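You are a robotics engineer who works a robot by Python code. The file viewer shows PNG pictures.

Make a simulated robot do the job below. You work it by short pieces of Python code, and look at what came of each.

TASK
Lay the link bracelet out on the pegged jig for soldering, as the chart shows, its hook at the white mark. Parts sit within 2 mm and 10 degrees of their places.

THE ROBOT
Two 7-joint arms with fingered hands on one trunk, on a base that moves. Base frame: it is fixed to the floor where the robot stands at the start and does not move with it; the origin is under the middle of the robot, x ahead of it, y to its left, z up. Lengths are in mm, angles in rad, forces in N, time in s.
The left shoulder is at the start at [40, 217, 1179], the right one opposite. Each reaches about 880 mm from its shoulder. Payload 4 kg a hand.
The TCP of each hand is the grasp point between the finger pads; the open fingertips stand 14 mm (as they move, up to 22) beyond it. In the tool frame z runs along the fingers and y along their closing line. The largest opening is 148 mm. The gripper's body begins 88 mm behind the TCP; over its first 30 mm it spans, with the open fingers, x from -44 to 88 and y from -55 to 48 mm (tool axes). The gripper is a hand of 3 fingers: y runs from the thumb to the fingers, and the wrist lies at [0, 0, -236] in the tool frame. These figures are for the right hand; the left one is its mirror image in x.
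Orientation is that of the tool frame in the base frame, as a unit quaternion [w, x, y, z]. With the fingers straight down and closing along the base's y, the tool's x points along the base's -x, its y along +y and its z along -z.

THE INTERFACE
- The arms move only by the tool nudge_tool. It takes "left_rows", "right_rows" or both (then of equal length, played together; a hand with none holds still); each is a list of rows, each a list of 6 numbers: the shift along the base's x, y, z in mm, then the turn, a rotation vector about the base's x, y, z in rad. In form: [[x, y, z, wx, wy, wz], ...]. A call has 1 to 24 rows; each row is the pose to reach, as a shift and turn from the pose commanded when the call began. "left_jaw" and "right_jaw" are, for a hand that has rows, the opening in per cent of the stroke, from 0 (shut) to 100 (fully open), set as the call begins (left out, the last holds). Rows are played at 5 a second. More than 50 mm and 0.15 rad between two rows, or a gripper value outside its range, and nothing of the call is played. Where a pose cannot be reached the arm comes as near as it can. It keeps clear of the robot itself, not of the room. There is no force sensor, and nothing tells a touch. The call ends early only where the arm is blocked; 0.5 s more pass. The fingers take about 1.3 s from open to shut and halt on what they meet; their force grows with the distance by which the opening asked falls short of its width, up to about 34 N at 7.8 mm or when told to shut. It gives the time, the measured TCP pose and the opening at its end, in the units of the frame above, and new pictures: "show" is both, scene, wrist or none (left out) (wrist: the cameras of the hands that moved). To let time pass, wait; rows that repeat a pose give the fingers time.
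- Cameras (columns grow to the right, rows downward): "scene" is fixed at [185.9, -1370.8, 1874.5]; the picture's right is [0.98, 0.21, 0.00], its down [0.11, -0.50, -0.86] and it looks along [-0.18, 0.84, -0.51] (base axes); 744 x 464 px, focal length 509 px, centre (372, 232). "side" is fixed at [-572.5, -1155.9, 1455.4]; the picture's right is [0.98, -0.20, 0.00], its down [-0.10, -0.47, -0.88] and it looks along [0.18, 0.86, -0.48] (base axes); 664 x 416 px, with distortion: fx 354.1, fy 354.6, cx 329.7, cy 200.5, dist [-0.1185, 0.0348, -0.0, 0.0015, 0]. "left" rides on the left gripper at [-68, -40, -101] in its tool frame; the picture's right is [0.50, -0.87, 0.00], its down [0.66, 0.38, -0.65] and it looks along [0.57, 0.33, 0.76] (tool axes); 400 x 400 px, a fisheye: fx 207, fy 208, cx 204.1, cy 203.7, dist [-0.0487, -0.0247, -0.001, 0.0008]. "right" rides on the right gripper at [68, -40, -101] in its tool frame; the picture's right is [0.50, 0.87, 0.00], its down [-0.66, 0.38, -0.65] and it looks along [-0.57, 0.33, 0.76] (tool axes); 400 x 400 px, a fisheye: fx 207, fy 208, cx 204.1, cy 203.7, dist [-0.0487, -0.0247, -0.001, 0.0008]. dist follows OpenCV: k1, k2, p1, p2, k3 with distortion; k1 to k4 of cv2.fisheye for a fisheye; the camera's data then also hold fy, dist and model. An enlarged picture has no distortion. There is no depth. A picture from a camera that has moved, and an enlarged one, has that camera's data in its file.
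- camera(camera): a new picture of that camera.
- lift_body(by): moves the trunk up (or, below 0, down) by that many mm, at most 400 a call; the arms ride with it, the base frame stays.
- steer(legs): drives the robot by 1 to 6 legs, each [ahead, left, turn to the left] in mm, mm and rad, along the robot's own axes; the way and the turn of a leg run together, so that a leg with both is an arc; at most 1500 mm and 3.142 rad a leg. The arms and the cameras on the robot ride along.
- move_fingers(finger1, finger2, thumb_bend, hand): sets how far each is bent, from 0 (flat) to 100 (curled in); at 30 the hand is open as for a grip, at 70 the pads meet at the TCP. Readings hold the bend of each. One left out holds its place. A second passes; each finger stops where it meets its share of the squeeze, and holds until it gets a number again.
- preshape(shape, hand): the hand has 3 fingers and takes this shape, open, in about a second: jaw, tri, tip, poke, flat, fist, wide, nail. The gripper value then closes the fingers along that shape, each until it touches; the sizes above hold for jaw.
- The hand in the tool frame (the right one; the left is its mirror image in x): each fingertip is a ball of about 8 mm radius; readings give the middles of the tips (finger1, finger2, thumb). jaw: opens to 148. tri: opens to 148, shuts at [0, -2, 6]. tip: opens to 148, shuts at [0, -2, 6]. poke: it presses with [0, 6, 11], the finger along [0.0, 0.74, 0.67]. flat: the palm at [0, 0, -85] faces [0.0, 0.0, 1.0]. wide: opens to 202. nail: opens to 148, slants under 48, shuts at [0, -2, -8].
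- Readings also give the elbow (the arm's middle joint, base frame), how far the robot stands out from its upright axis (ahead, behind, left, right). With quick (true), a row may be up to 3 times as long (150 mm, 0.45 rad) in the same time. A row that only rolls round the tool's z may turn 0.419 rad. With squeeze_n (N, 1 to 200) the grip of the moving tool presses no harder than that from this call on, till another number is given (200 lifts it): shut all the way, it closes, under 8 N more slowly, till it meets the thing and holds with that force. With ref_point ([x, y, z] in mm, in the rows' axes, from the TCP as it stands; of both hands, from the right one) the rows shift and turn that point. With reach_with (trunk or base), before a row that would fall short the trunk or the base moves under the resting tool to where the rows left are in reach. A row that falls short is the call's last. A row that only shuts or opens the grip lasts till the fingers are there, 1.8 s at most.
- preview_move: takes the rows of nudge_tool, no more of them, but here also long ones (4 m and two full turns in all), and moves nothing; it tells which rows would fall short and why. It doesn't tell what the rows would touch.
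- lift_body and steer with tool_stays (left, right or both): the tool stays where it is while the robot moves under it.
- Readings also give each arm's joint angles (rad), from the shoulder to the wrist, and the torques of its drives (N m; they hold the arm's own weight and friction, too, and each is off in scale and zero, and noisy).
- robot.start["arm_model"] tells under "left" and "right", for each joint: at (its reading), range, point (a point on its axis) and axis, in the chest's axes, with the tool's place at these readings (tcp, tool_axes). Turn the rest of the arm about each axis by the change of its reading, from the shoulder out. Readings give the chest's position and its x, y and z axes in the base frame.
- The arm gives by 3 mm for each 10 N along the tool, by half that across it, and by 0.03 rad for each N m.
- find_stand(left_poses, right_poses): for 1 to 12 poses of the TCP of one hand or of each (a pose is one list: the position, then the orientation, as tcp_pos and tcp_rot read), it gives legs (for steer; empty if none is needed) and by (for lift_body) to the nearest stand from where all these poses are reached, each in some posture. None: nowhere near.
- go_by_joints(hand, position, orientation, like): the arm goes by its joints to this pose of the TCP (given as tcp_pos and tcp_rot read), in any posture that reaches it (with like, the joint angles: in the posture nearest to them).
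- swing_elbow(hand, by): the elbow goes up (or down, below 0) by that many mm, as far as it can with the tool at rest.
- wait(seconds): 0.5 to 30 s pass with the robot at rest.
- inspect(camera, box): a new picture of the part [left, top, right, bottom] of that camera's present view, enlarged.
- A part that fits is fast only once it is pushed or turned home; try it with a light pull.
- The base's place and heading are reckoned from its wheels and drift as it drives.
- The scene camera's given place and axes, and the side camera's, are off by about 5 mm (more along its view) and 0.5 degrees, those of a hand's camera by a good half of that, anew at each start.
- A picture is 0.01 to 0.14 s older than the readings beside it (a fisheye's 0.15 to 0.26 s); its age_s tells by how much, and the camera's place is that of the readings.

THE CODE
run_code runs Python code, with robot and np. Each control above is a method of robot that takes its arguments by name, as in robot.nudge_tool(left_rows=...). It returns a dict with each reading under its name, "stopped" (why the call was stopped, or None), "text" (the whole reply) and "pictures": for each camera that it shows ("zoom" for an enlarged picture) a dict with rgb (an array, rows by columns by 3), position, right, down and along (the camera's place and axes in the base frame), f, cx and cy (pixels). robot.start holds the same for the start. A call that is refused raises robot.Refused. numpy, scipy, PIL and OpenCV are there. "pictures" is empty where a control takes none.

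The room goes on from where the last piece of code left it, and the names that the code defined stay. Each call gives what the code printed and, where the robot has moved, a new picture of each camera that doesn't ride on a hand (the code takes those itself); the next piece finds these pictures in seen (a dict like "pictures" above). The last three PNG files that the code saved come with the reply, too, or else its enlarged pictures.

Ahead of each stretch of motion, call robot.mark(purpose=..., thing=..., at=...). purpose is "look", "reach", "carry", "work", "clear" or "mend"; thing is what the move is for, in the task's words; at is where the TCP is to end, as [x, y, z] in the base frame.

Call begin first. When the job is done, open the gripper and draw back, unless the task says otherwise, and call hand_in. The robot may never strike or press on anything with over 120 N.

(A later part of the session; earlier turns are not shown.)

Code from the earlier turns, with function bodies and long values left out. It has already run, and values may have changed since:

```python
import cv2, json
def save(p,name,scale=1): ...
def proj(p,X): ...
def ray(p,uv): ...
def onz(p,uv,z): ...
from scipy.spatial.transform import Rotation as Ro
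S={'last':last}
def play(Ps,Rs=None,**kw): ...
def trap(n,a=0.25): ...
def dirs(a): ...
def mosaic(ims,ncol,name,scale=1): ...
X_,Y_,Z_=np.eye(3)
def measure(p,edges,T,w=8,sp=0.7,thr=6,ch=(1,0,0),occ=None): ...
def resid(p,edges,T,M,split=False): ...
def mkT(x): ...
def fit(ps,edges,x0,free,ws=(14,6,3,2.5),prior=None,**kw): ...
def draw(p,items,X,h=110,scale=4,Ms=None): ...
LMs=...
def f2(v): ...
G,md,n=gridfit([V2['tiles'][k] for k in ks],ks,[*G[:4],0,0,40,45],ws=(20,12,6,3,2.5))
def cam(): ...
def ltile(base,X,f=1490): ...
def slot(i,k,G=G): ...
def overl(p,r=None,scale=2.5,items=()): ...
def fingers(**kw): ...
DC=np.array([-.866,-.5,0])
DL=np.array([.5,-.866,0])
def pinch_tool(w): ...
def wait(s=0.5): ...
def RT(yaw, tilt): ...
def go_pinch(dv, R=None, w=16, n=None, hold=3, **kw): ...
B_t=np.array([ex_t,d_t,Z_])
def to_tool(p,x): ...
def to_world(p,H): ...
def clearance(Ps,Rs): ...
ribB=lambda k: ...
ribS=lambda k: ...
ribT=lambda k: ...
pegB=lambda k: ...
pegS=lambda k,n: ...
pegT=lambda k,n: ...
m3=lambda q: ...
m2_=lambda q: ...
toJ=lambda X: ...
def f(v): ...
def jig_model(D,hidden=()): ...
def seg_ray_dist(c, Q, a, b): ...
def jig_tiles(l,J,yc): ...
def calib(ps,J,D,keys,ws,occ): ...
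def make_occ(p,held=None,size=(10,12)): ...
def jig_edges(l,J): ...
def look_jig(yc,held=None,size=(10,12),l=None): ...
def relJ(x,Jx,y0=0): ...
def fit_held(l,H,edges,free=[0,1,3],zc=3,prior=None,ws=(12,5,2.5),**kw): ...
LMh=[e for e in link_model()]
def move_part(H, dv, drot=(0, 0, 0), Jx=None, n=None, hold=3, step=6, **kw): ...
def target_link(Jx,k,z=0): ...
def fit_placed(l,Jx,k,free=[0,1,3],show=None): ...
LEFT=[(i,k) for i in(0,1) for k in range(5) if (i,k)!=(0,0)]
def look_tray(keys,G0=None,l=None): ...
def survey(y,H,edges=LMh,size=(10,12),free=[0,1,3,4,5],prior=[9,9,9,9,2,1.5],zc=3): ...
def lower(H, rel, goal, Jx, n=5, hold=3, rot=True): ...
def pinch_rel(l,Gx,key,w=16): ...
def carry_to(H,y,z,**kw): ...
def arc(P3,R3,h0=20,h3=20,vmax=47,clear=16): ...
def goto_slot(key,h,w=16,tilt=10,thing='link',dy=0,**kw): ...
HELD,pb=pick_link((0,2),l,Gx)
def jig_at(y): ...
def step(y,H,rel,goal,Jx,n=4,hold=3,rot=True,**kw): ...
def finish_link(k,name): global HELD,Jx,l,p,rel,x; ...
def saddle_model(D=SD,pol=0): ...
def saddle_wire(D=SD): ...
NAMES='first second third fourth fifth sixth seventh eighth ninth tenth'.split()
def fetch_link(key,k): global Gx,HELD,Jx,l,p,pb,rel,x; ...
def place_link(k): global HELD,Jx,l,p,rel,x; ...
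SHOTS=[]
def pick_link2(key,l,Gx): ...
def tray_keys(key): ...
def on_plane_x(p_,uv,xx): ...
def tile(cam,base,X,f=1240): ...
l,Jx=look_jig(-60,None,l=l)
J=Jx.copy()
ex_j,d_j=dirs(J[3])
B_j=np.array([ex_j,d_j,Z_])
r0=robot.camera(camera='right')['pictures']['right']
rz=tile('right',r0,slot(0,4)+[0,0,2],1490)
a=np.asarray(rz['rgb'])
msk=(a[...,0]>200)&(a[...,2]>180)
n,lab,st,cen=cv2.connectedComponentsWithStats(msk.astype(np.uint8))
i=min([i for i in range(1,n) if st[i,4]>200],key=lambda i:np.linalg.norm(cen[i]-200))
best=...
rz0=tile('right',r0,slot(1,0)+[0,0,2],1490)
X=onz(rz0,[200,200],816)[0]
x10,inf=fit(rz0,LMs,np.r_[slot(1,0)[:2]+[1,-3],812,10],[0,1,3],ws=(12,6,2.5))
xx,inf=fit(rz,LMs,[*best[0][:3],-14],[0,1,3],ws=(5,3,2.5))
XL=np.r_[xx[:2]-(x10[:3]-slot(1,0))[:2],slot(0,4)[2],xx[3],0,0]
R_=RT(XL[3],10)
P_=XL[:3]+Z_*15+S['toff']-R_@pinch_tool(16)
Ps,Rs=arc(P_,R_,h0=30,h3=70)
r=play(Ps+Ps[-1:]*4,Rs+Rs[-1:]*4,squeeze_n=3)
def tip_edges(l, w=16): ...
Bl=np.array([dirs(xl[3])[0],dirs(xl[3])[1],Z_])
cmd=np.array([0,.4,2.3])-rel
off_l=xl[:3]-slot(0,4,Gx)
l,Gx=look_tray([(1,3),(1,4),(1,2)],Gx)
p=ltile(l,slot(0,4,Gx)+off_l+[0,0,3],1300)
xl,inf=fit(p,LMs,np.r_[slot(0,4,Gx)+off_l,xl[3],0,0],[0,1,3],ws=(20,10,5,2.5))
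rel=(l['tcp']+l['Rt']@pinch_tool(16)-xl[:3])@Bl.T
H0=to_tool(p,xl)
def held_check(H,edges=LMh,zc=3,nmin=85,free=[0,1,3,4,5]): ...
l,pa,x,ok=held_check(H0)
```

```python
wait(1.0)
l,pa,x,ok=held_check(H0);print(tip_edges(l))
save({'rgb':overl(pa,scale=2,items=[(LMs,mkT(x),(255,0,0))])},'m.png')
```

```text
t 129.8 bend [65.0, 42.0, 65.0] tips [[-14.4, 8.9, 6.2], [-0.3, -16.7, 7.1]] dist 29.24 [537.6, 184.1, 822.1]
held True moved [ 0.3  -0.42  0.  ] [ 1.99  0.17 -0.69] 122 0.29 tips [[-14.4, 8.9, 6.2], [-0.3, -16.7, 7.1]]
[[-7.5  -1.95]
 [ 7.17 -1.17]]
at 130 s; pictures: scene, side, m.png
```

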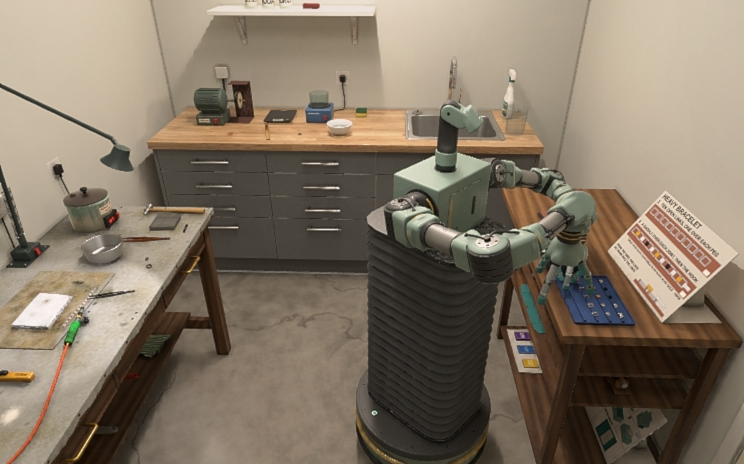

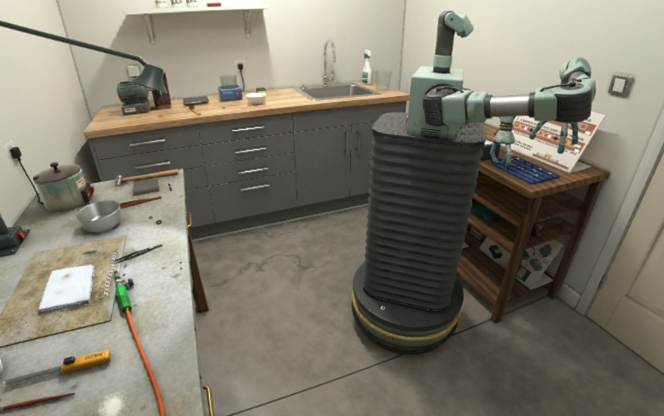

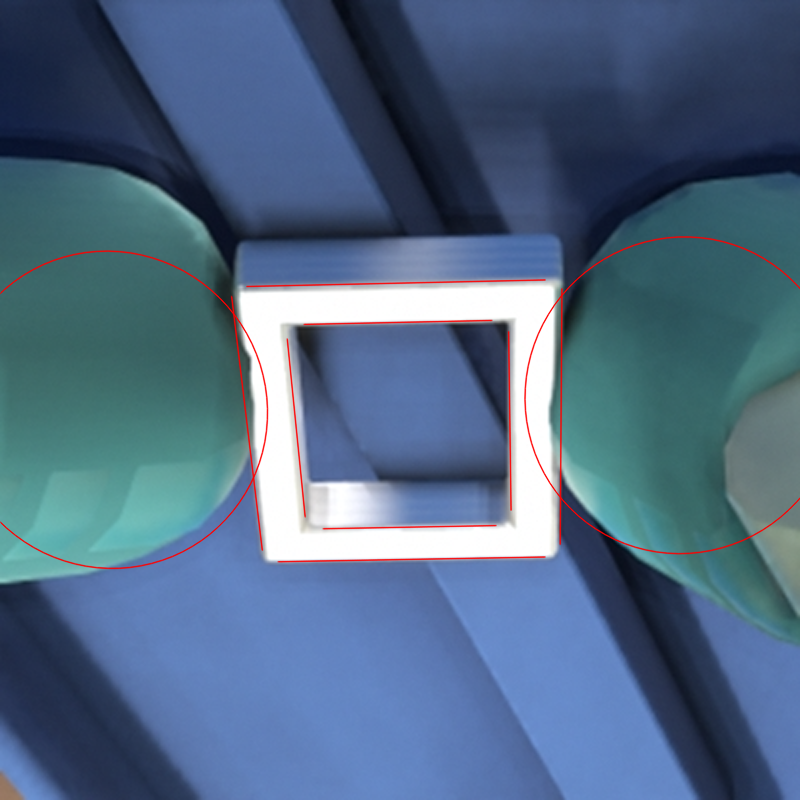

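```python
H1=to_tool(pa,x)
robot.mark(purpose='carry',thing='fifth link to its peg',at=jig_at(-84))
r=play([S['P']+[0,0,z] for z in (1.5,5,9,12,12,12)])
l,pa,x,ok=held_check(H1);print(tip_edges(l))
save({'rgb':overl(pa,scale=2,items=[(LMs,mkT(x),(255,0,0))])},'m.png')
```

```text
t 131.0 stopped None tcp [538.3 182.9 834.9] err [-2.59 -2.22  1.69] rot err deg [ 0.06  0.14 -0.02]
held True moved [ 0.1   0.01 -0.  ] [-0.48  0.85  2.4 ] 119 0.13 tips [[-14.4, 8.9, 6.2], [-0.3, -16.7, 7.1]]
[[-7.26 -2.26]
 [ 7.17 -1.92]]
at 131 s; pictures: scene, side, m.png
```

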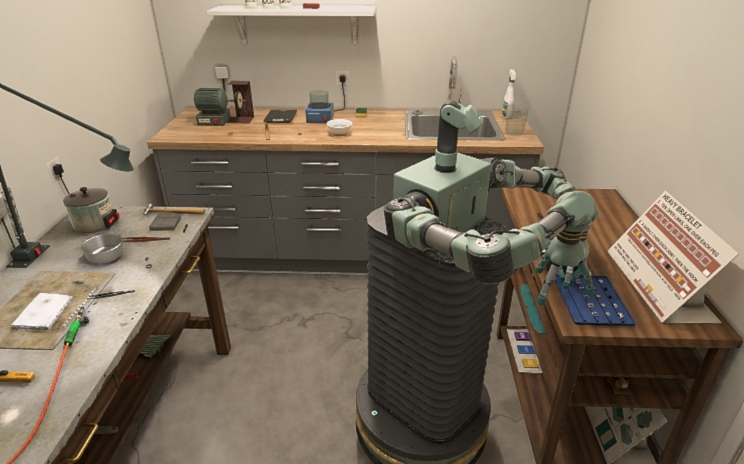

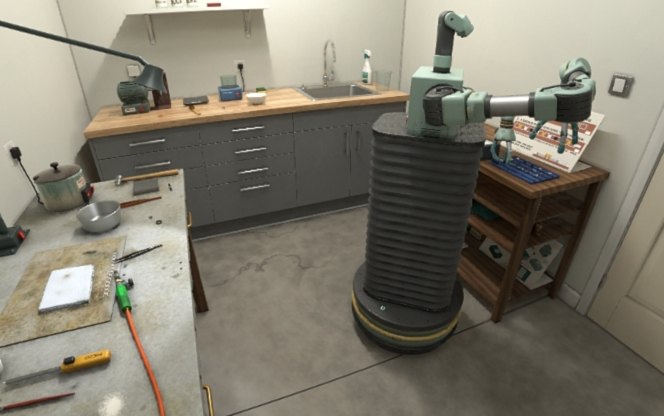

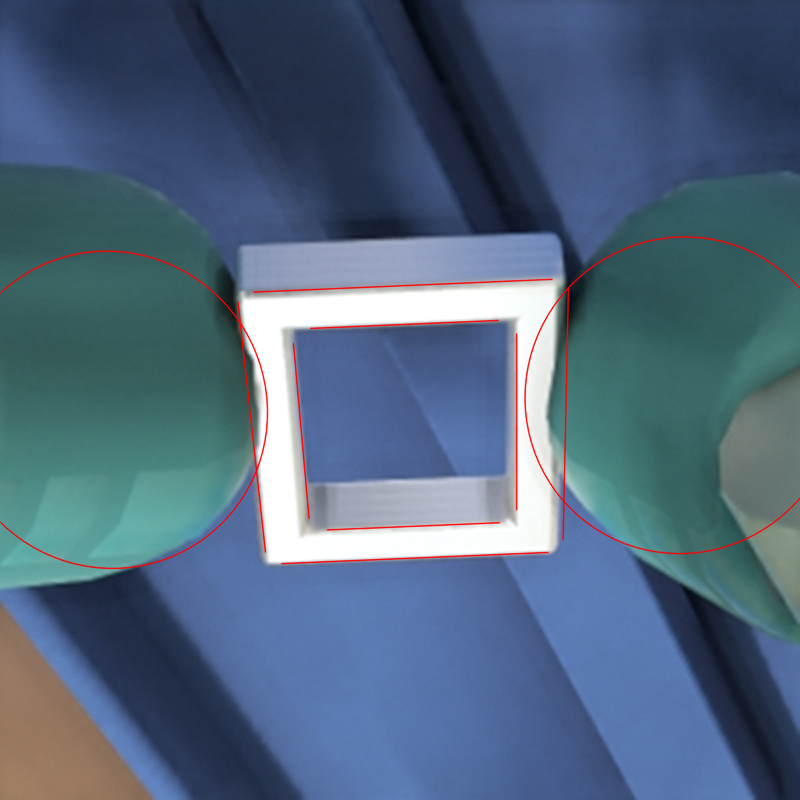

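```python
def balance(p,edges,x,pairs=(('oL','oR'),('iL','iR'))):
    M=measure(p,edges,mkT(x),5);R,t=mkT(x);r_={edges[i]['tag']:np.median(v)/edges[i]['w'] for i,v in resid(p,edges,mkT(x),M,True).items() if len(v)>=4}
    ppm=np.linalg.norm(proj(p,t+R[:,0])-proj(p,t));sh=[(r_[b]-r_[a])/2*(1 if a[0]!='i' else -1)/ppm for a,b in pairs if a in r_ and b in r_]
    x=x.copy()
    if sh: x[:3]+=R[:,0]*np.mean(sh)
    return x
def survey(y,H,edges=LMh,size=(10,12),free=[0,1,3,4,5],prior=[9,9,9,9,3,1.5],zc=3,nmin=85):
    l,Jx=look_jig(y,H,size);x0=to_world(l,H);p=ltile(l,x0[:3]+[0,0,zc],1490)
    x,inf=fit(p,edges,x0,[0,1,3],ws=(20,10,5));x,inf=fit(p,edges,x,free,prior=prior,ws=(4,2.5));x=balance(p,edges,x)
    rel=relJ(x,Jx,y);print('held moved',(x-x0)[:3]@B_j.T,'rel',rel,inf['n'],round(inf['med'],2));S['p']=p
    assert inf['n']>=nmin and inf['med']<.65 and np.abs(x-x0)[:3].max()<2.5 and np.abs(Jx-J)[:3].max()<4,'poor fit'
    return l,Jx,p,x,rel
def lower(H,rel,goal,Jx,n=5,hold=3,rot=True):
    Rj=mkT(Jx)[0];dv=np.array(goal,float)-rel[:3];dr=-rel[3:]*rot;w=Rj@np.radians([dr[1],dr[2],dr[0]]);C=S['P']+S['R']@H[1]
    assert np.abs(dv[:2]).max()<5 and abs(dv[2])<16 and np.abs(dr).max()<13,'step too large'
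    Ps=[];Rs=[]
    for i,sz in enumerate(trap(n,.4)):
        sh=min(1,(i+1)/2);R=Ro.from_rotvec(w*sh).as_matrix()@S['R'];Ps.append(C+Rj@(dv*[sh,sh,sz])-R@H[1]);Rs.append(R)
    return play(Ps+Ps[-1:]*hold,Rs+Rs[-1:]*hold)
x=balance(pa,LMh,x);HELD=to_tool(pa,x);LEFT.remove((0,4))
r=carry_to(HELD,-84,13)
l,Jx,p,x,rel=survey(-84,HELD);hs=relJ(to_world(l,HELD),Jx,-84);print('arrival err',hs[:3]-[0,0,13]);S['joff']=S['joff']-0.7*(hs[:3]-[0,0,13])@B_j
p1=overl(p,scale=1.6,items=[(LMs,mkT(x),(255,0,0))])
print(place_link(4))
mosaic([p1,overl(p,scale=1.6,items=[(LMs,target_link(Jx,4,0),(0,255,0))])],2,'m.png')
```

```text
arc len 459 rows 14 step 45 up 130 80 clear 9 top 921
t 134.8 stopped None tcp [535.4 579.8 852. ] err [-1.16 -1.27  1.93] rot err deg [-0.09  0.36  0.07]
[65.0, 42.0, 65.0] [[-14.4, 8.9, 6.2], [51.9, 29.8, 5.9], [-0.3, -16.7, 7.1]]
jig [514.33 670.21 827.22  11.8    0.03  -0.23] 557 0.09
held moved [0.03 0.25 0.  ] rel [ 0.85 -0.4  12.15 -0.76  0.55  0.92] 119 0.34
arrival err [ 0.81 -0.65 -0.85]
t 136.3 stopped None tcp [533.6 579.3 844.4] err [-1.98 -2.07  0.82] rot err deg [ 0.18  0.18 -0.21]
jig [515.02 669.59 827.13  11.84   0.01  -0.17] 535 0.06
held moved [ 0.05 -0.08 -0.  ] rel [-0.08 -0.15  5.98 -0.14 -0.07 -0.26] 121 0.28
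arm err [-0.13 -0.07  0.38] [-0.24  0.09 -0.11]
t 137.6 stopped None tcp [535.2 581.6 839.1] err [-0.43  0.1   1.25] rot err deg [ 0.18  0.18 -0.21]
jig [515.47 670.47 826.96  11.76  -0.03  -0.22] 527 0.08
held moved [-0.06 -0.17 -0.  ] rel [ 0.57  0.79  0.35  0.62 -0.04 -0.4 ] 120 0.31
arm err [0.65 1.   0.11] [ 0.01 -0.01  0.04]
t 139.0 None bend [62.0, 42.0, 61.0] tips [[-20.9, 12.4, 5.7], [-0.4, -23.6, 4.9]] dist 41.44
jig [515.52 670.5  827.05  11.76  -0.03  -0.26] 533 0.08
link 4 [ 0.47  0.46 -0.    0.07 -0.26 -0.  ] 114 0.36
True
at 139 s; pictures: scene, side, m.png
```

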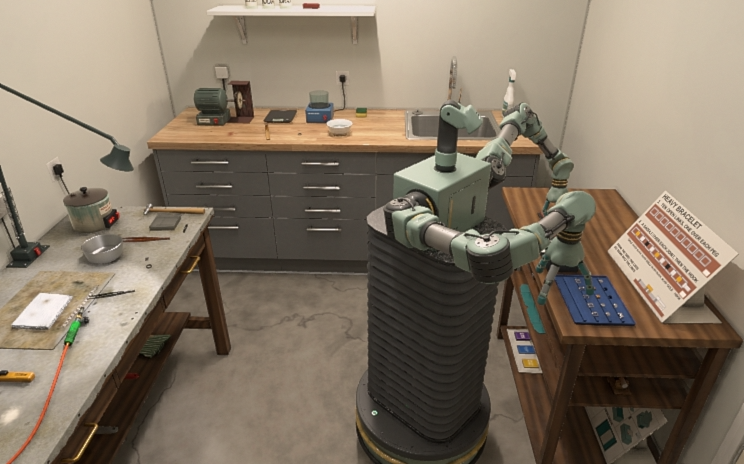

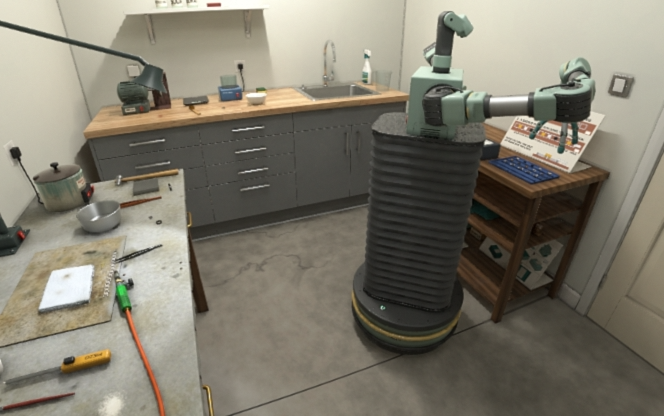

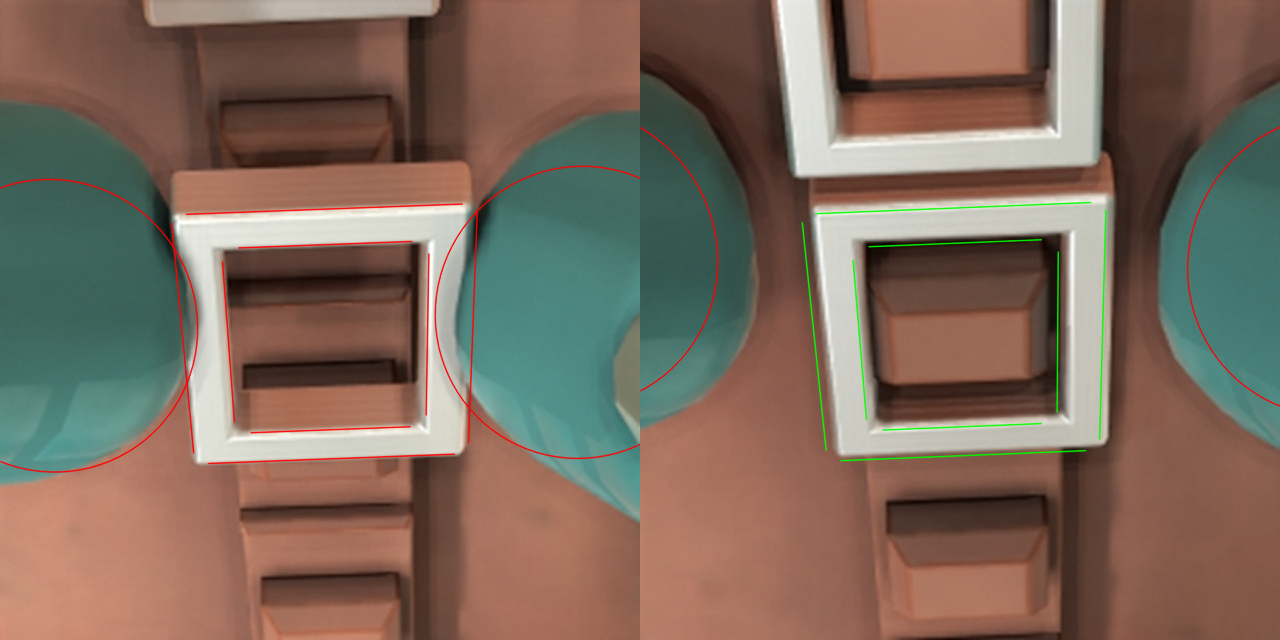

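```python
import inspect
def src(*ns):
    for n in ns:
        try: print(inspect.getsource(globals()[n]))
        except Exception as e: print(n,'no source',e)
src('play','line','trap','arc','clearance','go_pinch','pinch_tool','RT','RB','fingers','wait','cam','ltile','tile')
```

```text
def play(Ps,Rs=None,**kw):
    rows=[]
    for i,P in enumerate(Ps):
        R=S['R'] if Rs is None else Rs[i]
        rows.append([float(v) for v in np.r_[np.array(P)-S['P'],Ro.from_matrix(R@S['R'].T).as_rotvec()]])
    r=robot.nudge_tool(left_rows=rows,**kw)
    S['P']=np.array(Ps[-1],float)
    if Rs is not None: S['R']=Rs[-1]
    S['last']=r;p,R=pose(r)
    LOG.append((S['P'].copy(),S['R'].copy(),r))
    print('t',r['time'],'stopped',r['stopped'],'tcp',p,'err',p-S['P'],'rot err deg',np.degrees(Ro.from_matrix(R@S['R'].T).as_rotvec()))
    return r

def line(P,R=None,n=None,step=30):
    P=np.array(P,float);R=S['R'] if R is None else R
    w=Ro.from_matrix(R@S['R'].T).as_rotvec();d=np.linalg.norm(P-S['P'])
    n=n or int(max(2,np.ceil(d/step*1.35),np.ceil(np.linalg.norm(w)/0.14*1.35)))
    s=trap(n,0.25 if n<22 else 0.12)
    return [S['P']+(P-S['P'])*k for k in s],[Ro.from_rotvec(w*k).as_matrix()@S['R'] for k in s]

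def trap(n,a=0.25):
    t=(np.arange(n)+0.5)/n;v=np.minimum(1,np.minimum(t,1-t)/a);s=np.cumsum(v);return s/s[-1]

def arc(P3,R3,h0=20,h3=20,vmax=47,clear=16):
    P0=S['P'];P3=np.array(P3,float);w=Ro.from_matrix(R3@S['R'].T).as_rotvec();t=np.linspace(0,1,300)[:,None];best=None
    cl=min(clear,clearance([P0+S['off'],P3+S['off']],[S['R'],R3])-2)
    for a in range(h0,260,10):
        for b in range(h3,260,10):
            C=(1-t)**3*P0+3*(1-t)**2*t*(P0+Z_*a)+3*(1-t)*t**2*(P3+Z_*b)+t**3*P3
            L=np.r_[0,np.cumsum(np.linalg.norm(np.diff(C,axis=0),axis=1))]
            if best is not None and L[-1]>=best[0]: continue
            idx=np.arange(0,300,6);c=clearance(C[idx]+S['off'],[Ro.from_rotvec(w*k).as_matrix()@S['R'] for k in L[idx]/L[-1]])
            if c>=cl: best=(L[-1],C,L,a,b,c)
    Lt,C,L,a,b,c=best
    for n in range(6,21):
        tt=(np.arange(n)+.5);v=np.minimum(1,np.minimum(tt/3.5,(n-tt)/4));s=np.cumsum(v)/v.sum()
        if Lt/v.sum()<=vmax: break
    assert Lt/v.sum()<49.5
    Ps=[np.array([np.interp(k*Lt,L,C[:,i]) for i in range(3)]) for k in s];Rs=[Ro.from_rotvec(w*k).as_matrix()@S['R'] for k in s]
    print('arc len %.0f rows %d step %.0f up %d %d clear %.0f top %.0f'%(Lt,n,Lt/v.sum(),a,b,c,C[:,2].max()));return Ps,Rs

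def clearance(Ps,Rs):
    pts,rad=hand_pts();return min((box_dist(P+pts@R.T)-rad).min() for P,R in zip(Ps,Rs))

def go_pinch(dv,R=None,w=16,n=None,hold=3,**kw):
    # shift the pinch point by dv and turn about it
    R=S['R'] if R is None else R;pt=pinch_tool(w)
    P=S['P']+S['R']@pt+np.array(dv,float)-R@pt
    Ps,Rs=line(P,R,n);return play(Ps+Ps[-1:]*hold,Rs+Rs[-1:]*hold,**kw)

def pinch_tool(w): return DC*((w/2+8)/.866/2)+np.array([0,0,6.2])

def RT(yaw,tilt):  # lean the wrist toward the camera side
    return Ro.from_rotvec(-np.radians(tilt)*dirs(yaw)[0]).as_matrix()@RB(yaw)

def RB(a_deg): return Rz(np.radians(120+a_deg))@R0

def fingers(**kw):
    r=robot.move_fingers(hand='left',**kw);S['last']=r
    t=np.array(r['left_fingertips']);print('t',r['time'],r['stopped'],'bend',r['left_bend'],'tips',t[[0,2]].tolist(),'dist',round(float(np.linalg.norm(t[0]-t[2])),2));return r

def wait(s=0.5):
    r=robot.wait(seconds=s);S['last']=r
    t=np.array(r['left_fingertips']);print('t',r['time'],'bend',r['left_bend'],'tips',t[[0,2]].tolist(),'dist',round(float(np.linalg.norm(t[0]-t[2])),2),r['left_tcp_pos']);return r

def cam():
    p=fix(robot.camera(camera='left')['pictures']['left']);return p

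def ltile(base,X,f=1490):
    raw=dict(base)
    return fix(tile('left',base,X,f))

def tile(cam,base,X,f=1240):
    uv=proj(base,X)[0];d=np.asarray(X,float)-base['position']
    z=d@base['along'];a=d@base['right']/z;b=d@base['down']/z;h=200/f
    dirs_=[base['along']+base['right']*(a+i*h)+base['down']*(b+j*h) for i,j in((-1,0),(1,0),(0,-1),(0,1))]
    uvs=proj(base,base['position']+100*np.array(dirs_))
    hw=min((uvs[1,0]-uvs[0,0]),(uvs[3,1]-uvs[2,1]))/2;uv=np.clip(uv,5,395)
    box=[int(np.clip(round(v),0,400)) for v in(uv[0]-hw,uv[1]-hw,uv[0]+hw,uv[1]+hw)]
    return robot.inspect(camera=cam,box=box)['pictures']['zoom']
at 139 s; pictures: none, as the robot has not moved
```

```python
def approach_link(key,k):
    global l,Gx
    r=goto_slot(key,13,thing=NAMES[k]+' link',squeeze_n=3);print(r['left_bend'],r['left_fingertips'])
    l,Gx=look_tray(tray_keys(key));rel=pinch_rel(l,Gx,key);print('pinch rel',rel)
    SHOTS.append((l,Gx,{kk:ltile(l,slot(*kk,Gx)+[0,0,4],1490) for kk in [(i,j) for i in(2,3) for j in range(5) if abs(j-key[1])<=1]}))
    return rel
def grip_link(key,num=65.):
    global l,Gx,HELD,pb
    rel=pinch_rel(l,Gx,key);cmd=np.array([0,0.4,2.5])-rel
    assert np.abs(cmd[:2]).max()<5 and -16<cmd[2]<-5
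    go_pinch(cmd@B_t,n=4,hold=3)
    l,Gx=look_tray(tray_keys(key),Gx);rel2=pinch_rel(l,Gx,key);print('pinch rel',rel2,'move err',rel2-rel-cmd)
    assert abs(rel2[0])<1.5 and 1.3<rel2[2]<3.7 and abs(rel2[1])<2
    S['toff']=S['P']+S['R']@pinch_tool(16)-rel2@B_t-slot(*key)
    H0=to_tool(l,np.r_[slot(*key,Gx),10.05,0,0])
    fingers(finger1=num,thumb_bend=num);wait(1.0)
    l_,pb,x,ok=held_check(H0)
    assert ok
    HELD=to_tool(l_,x);LEFT.remove(key)
def lift_held(thing,y,edges=LMh,**kw):
    global HELD,pb
    robot.mark(purpose='carry',thing=thing,at=jig_at(y))
    P=S['P'].copy();play([P+Z_*h for h in(1.5,5,9,12,12,12)])
    l_,pb,x,ok=held_check(HELD,edges,**kw);assert ok
    x=balance(pb,edges,x);HELD=to_tool(l_,x)
def carry_link(k):
    global l,Jx,p,x,rel
    carry_to(HELD,-21*k,12)
    l,Jx,p,x,rel=survey(-21*k,HELD);hs=relJ(to_world(l,HELD),Jx,-21*k);print('arrival err',hs[:3]-[0,0,12])
    S['joff']=S['joff']-0.7*(hs[:3]-[0,0,12])@B_j
print(NAMES,tray_keys((1,4)),tray_keys((1,0)))
```

```text
['first', 'second', 'third', 'fourth', 'fifth', 'sixth', 'seventh', 'eighth', 'ninth', 'tenth'] [(1, 3), (1, 4)] [(1, 0), (1, 1), (1, 2)]
at 139 s; pictures: none, as the robot has not moved
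```

```python
rel=approach_link((1,0),5)
save(l,'a.png',2)
```

```text
arc len 624 rows 17 step 47 up 100 110 clear 16 top 912
t 143.5 stopped None tcp [611.2  13.7 830.1] err [-2.17 -1.17  0.91] rot err deg [ 0.09  0.06 -0.3 ]
[62.0, 42.0, 61.0] [[-20.9, 12.4, 5.7], [51.9, 29.8, 5.9], [0.2, -22.7, 6.1]]
tray [569.39  15.3  811.66  10.12  -0.57   0.  ] 0.29 279
pinch rel [-0.29 -0.4  11.91]
at 144 s; pictures: scene, side, a.png
```

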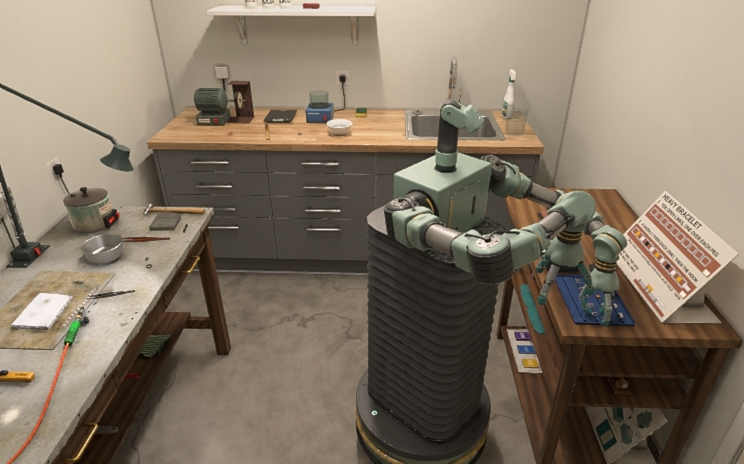

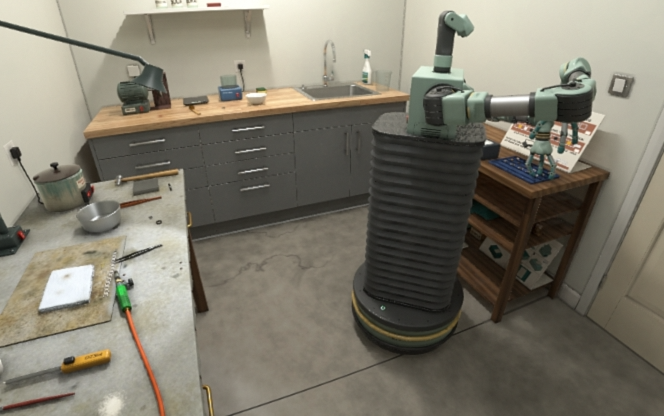

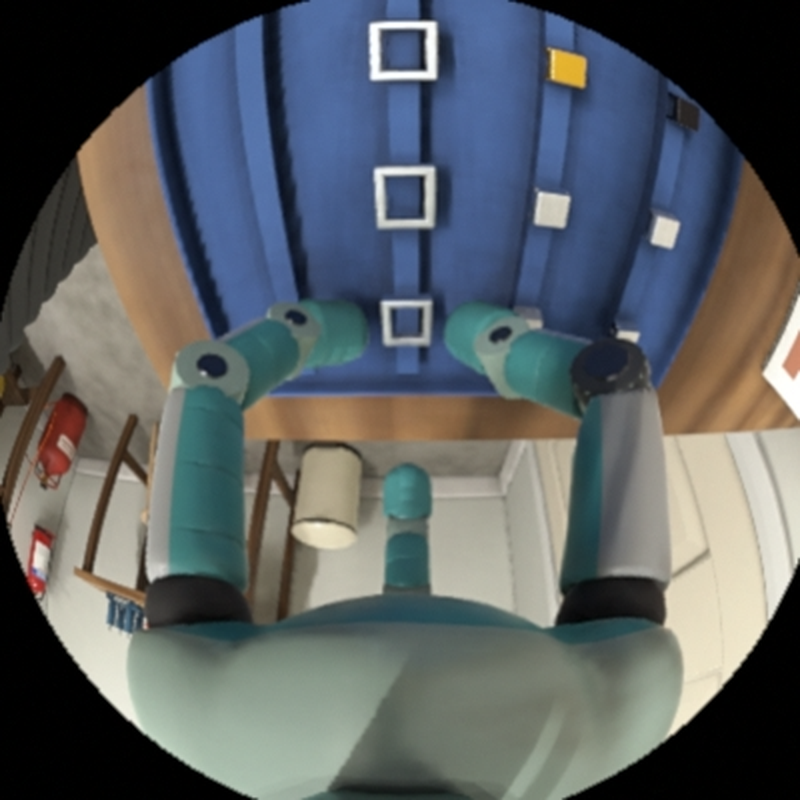

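```python
grip_link((1,0))
p1=pb
lift_held('sixth link to its peg',-21*5)
mosaic([p1,pb],2,'a.png',1.5)
```

```text
t 145.0 stopped None tcp [611.5  14.6 821. ] err [-2.02 -1.11  1.22] rot err deg [-0.06  0.01 -0.3 ]
tray [569.3   15.29 810.79  10.33  -0.1    0.  ] 0.27 264
pinch rel [0.1  0.13 3.09] move err [ 0.1  -0.27  0.59]
t 146.4 None bend [64.0, 42.0, 64.0] tips [[-17.0, 8.9, 5.5], [0.4, -18.7, 5.9]] dist 32.63
t 147.4 bend [65.0, 42.0, 65.0] tips [[-14.1, 9.7, 6.0], [0.0, -16.1, 5.8]] dist 29.4 [611.5, 14.6, 821.1]
held True moved [-0.03 -0.64  0.  ] [ 1.55 -0.54 -0.49] 122 0.29 tips [[-14.1, 9.7, 6.0], [0.0, -16.1, 5.8]]
t 149.2 stopped None tcp [612.7  14.4 832.1] err [-0.82 -1.31  0.32] rot err deg [ 0.09  0.06 -0.3 ]
held True moved [ 0.57  0.44 -0.  ] [-0.06  1.42 -0.89] 120 0.21 tips [[-15.7, 8.2, 6.4], [0.6, -18.8, 5.8]]
at 149 s; pictures: scene, side, a.png
```

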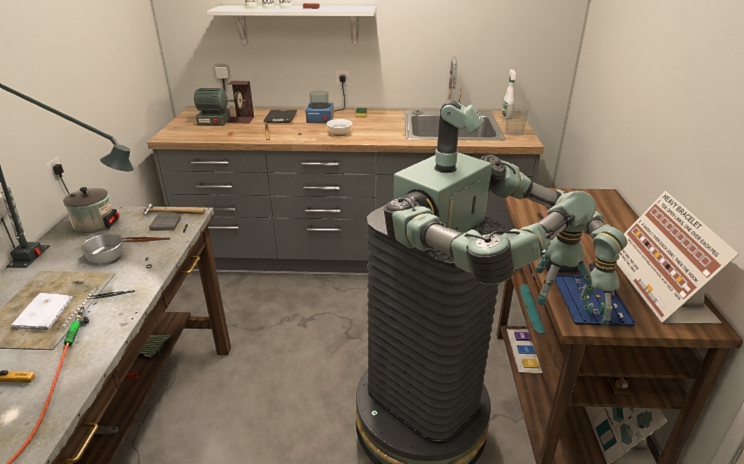

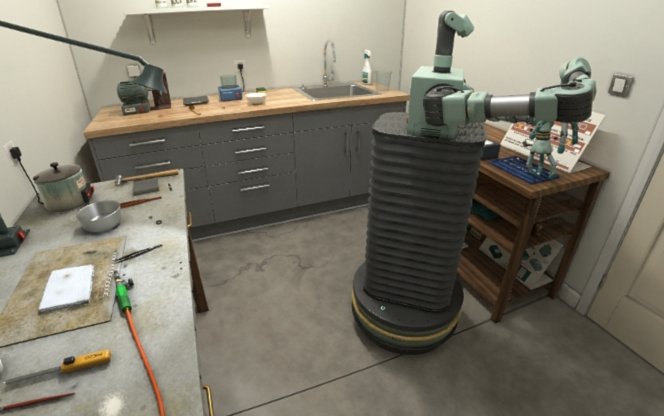

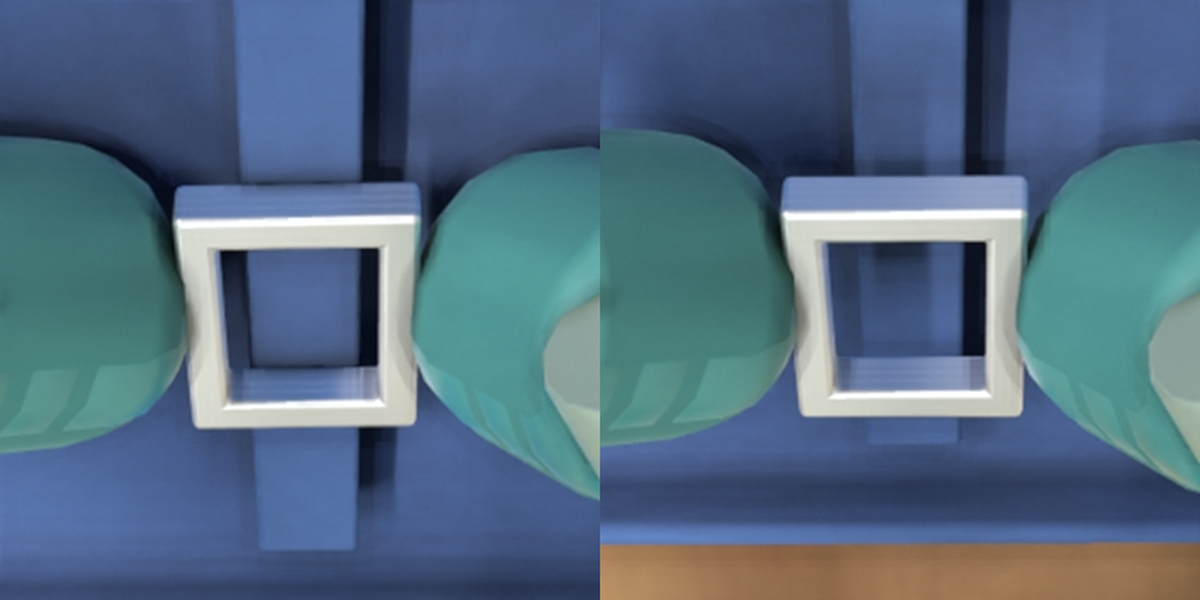

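```python
carry_link(5)
save(p,'a.png',2)
```

```text
arc len 595 rows 17 step 45 up 100 90 clear 17 top 912
t 153.5 stopped None tcp [537.8 559.1 849.7] err [-2.79 -0.97 -0.29] rot err deg [ 0.47  0.27 -0.31]
[65.0, 42.0, 65.0] [[-13.8, 9.4, 5.8], [51.9, 29.8, 5.9], [-0.6, -16.9, 5.5]]
jig [515.45 669.62 828.65  11.75   0.03  -0.15] 531 0.1
held moved [-0.38 -0.83  0.  ] rel [-0.3  -0.25 11.2   3.91  0.85  1.48] 115 0.29
arrival err [ 0.08  0.58 -0.8 ]
at 154 s; pictures: scene, side, a.png
```

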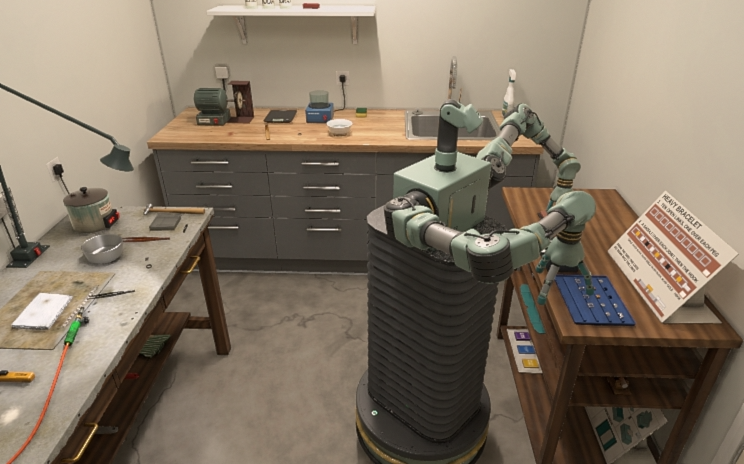

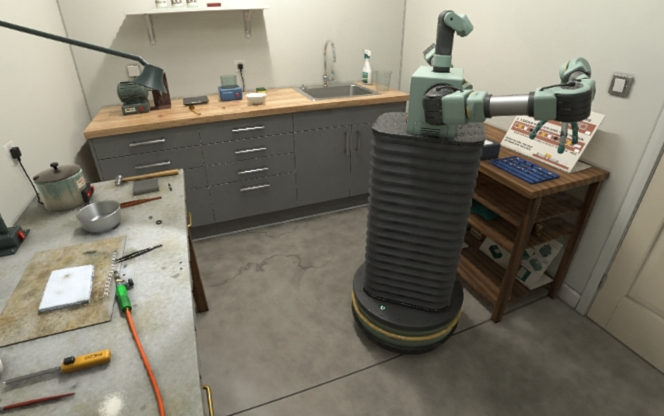

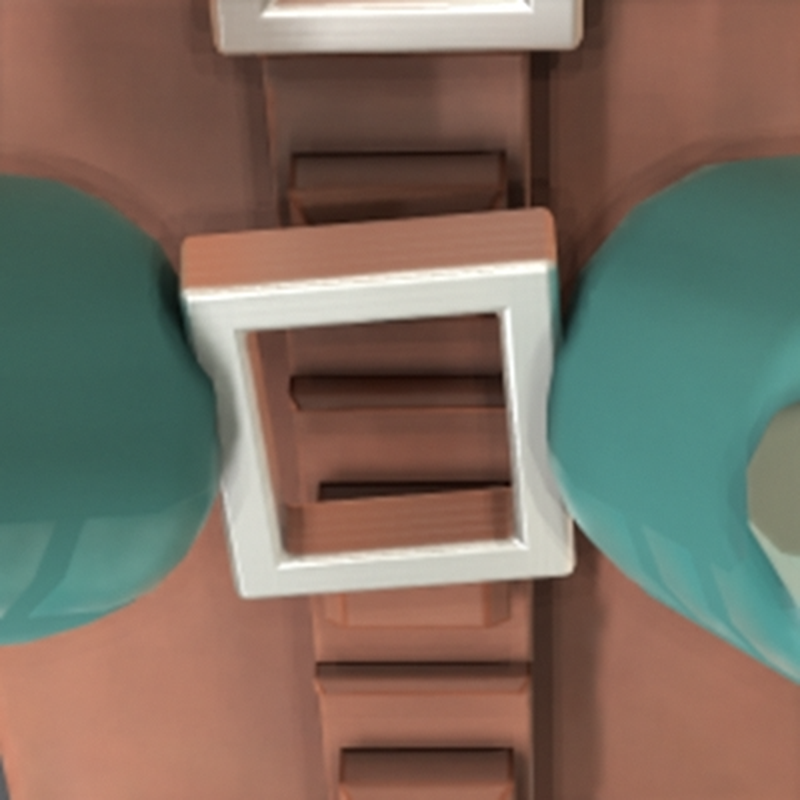

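```python
ok=place_link(5);print(ok,rel)
save(p,'a.png',2)
```

```text
t 155.0 stopped None tcp [538.4 559.5 845.7] err [-1.69 -0.91  1.22] rot err deg [ 0.23  0.1  -0.19]
jig [515.67 668.62 829.64  11.85   0.02   0.01] 468 0.08
held moved [ 0.   -0.01  0.  ] rel [-0.07 -0.04  6.67  0.25 -0.34 -0.12] 115 0.27
arm err [-0.08 -0.03  1.07] [ 0.23 -0.34 -0.14]
t 156.3 stopped None tcp [537.6 559.  838.1] err [-2.54 -1.45  0.04] rot err deg [ 0.23  0.1  -0.19]
jig [514.89 669.84 828.47  11.88  -0.    -0.02] 413 0.04
held moved [ 0.36 -0.11  0.  ] rel [-0.08  0.17  0.04 -0.08 -0.13 -0.63] 118 0.26
arm err [-0.41  0.29 -0.22] [ 0.   -0.01 -0.02]
t 157.7 None bend [63.0, 42.0, 62.0] tips [[-18.2, 11.1, 6.1], [0.3, -22.1, 5.9]] dist 38.01
jig [514.96 669.82 828.41  11.9   -0.03  -0.01] 427 0.05
link 5 [-0.3   0.1   0.    0.16 -0.19 -0.  ] 123 0.37
True [-0.3   0.1   0.    0.16 -0.19 -0.  ]
at 158 s; pictures: scene, side, a.png
```

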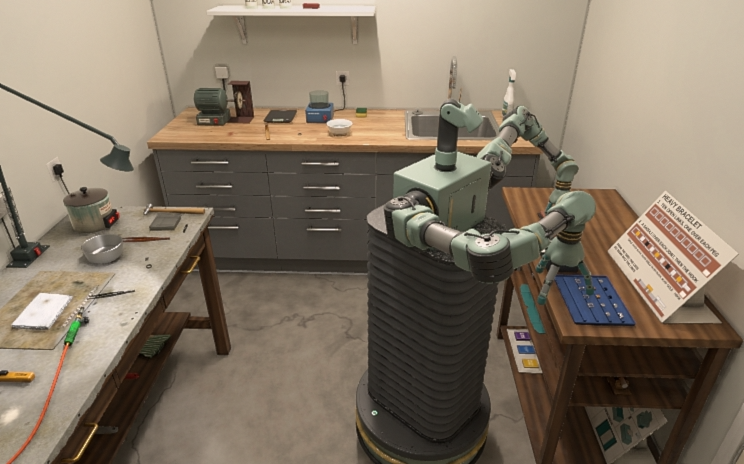

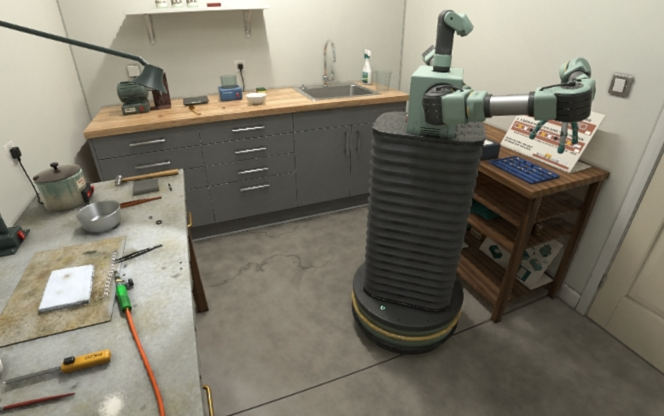

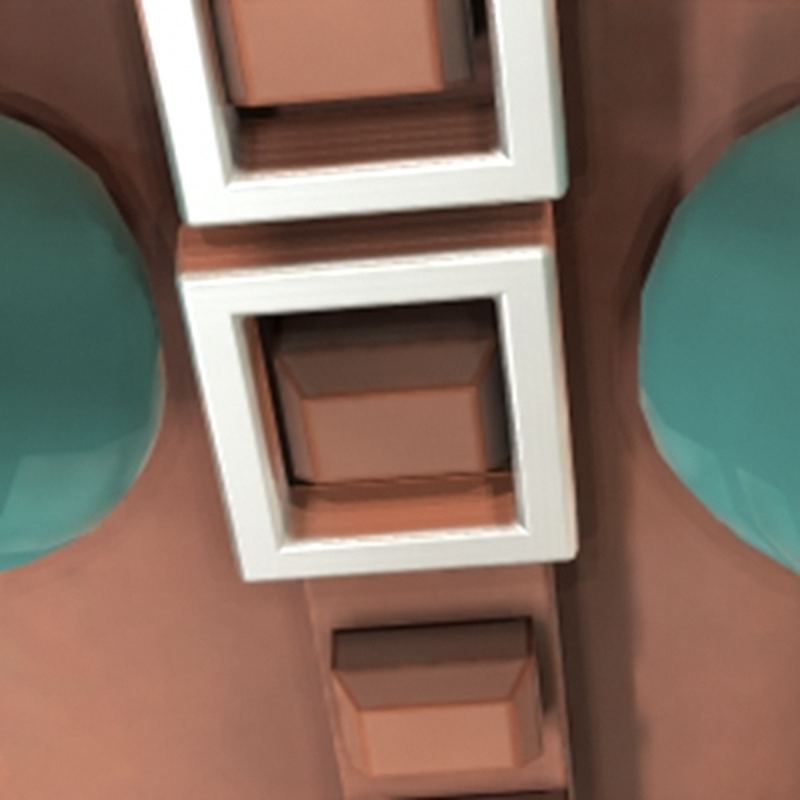

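```python
rel=approach_link((1,1),6)
assert np.abs(rel[:2]).max()<3 and 9<rel[2]<16
grip_link((1,1));p1=pb
lift_held('seventh link to its peg',-21*6)
carry_link(6)
mosaic([p1,pb,p],3,'a.png',1.2)
```

```text
arc len 560 rows 16 step 46 up 100 110 clear 16 top 913
t 161.8 stopped None tcp [605.   58.8 831.1] err [-0.58 -1.08  1.41] rot err deg [0.39 0.22 0.2 ]
[62.0, 42.0, 62.0] [[-19.7, 12.3, 6.2], [51.9, 29.8, 5.9], [0.2, -22.9, 5.9]]
tray [570.64  15.46 809.61  10.14  -0.32  -0.  ] 0.41 280
pinch rel [ 0.03  0.03 12.75]
t 163.8 stopped None tcp [603.8  59.7 821.7] err [-1.69 -0.54  2.25] rot err deg [0.39 0.22 0.2 ]
tray [570.03  15.18 810.35  10.29  -0.61  -0.  ] 0.43 263
pinch rel [-0.15  1.11  3.37] move err [-0.15  0.71  0.87]
t 165.2 None bend [64.0, 42.0, 66.0] tips [[-17.2, 10.4, 6.7], [-0.1, -16.0, 5.9]] dist 31.46
t 166.2 bend [65.0, 42.0, 65.0] tips [[-15.8, 8.6, 5.5], [0.4, -16.7, 5.7]] dist 30.04 [603.8, 59.7, 821.2]
held True moved [ 0.28 -1.38 -0.  ] [ 4.64 -1.01 -1.97] 116 0.27 tips [[-15.8, 8.6, 5.5], [0.4, -16.7, 5.7]]
t 168.0 stopped None tcp [603.2  58.5 832.6] err [-2.29 -1.74  1.15] rot err deg [0.39 0.22 0.2 ]
held True moved [-0.47  0.21  0.02] [-0.21  2.06  1.55] 126 0.21 tips [[-15.8, 8.6, 5.5], [0.1, -18.1, 5.4]]
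arc len 533 rows 16 step 43 up 100 90 clear 17 top 913
t 172.1 stopped None tcp [545.1 540.5 852.7] err [ 0.56 -0.56  1.93] rot err deg [ 0.41  0.28 -0.24]
[65.0, 42.0, 65.0] [[-15.8, 8.6, 5.5], [51.9, 29.8, 5.9], [0.1, -18.1, 5.4]]
jig [516.27 669.25 828.64  11.75   0.07  -0.53] 454 0.13
held moved [0.48 0.13 0.  ] rel [ 1.09 -0.32 12.49  1.05  1.85  0.02] 123 0.27
arrival err [ 0.61 -0.46  0.49]
at 172 s; pictures: scene, side, a.png
```

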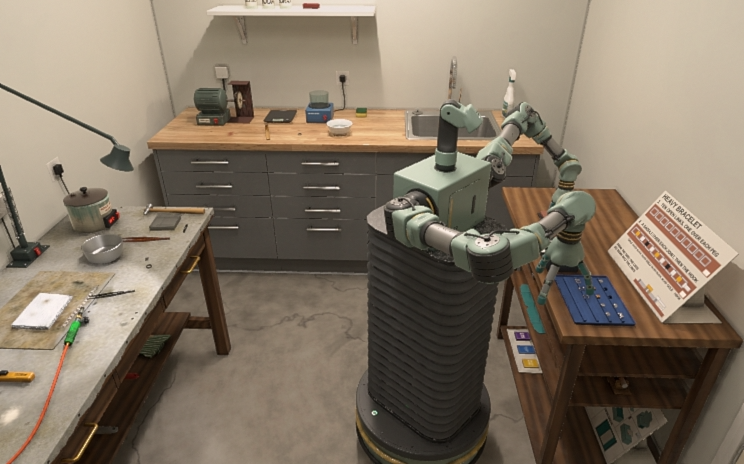

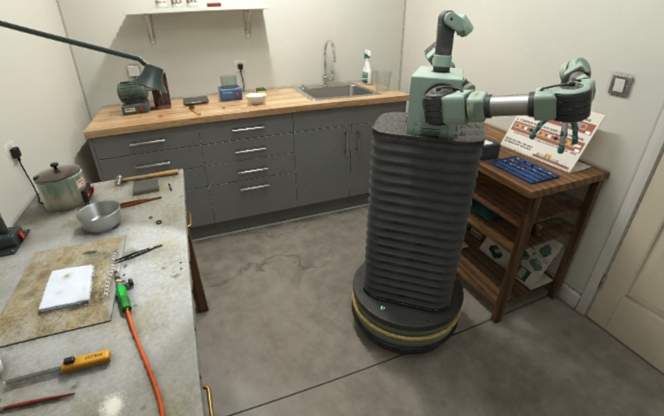

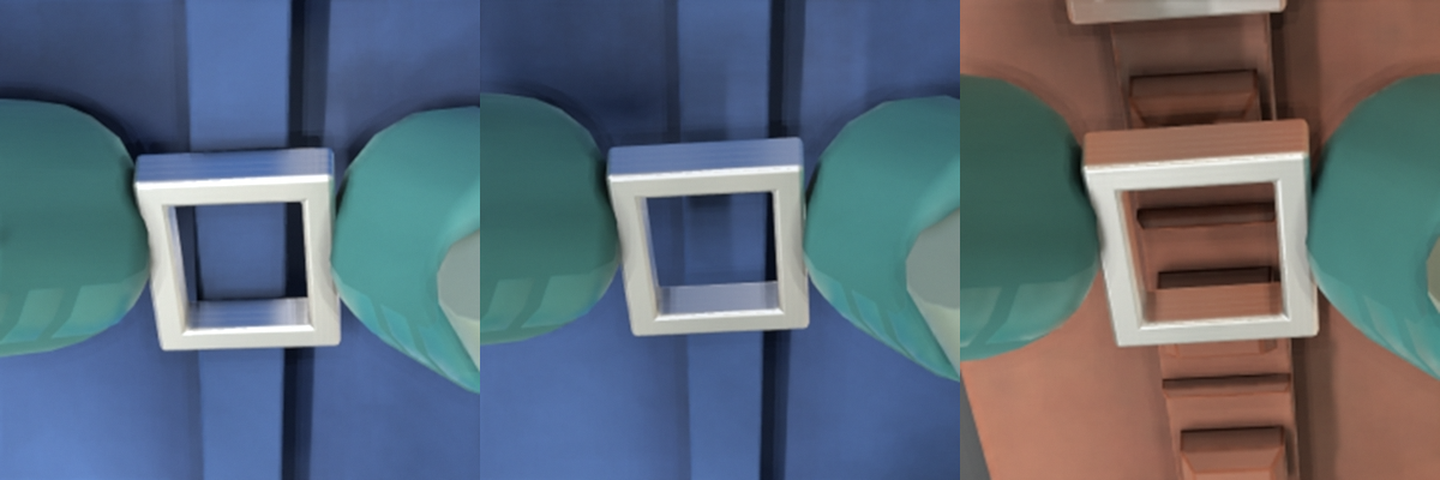

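```python
ok=place_link(6);print(ok,rel)
save(p,'a.png',2)
```

```text
t 173.6 stopped None tcp [540.9 540.5 845.8] err [-2.39 -1.02  1.76] rot err deg [ 0.11  0.2  -0.12]
jig [513.86 669.54 828.01  11.75   0.1   -0.36] 450 0.14
held moved [ 0.02 -0.03  0.  ] rel [ 0.06  0.23  5.77 -0.09 -0.1  -0.15] 123 0.22
arm err [0.04 0.26 0.17] [-0.03 -0.18 -0.  ]
t 174.9 stopped None tcp [542.3 540.1 839.2] err [-1.02 -1.25  0.67] rot err deg [ 0.11  0.2  -0.12]
jig [515.02 669.66 827.51  11.82   0.02  -0.11] 431 0.16
held moved [0.03 0.79 0.  ] rel [-0.26  0.74  0.19  0.19  0.13 -0.89] 124 0.24
arm err [-0.31 -0.11 -0.06] [ 0.02  0.02 -0.26]
t 176.3 None bend [63.0, 42.0, 62.0] tips [[-17.5, 10.7, 5.6], [0.3, -22.9, 5.2]] dist 38.03
jig [514.92 669.81 827.7   11.86   0.02  -0.09] 435 0.15
link 6 [ 0.04  0.4  -0.    0.24 -0.27  0.  ] 123 0.27
True [ 0.04  0.4  -0.    0.24 -0.27  0.  ]
at 176 s; pictures: scene, side, a.png
```

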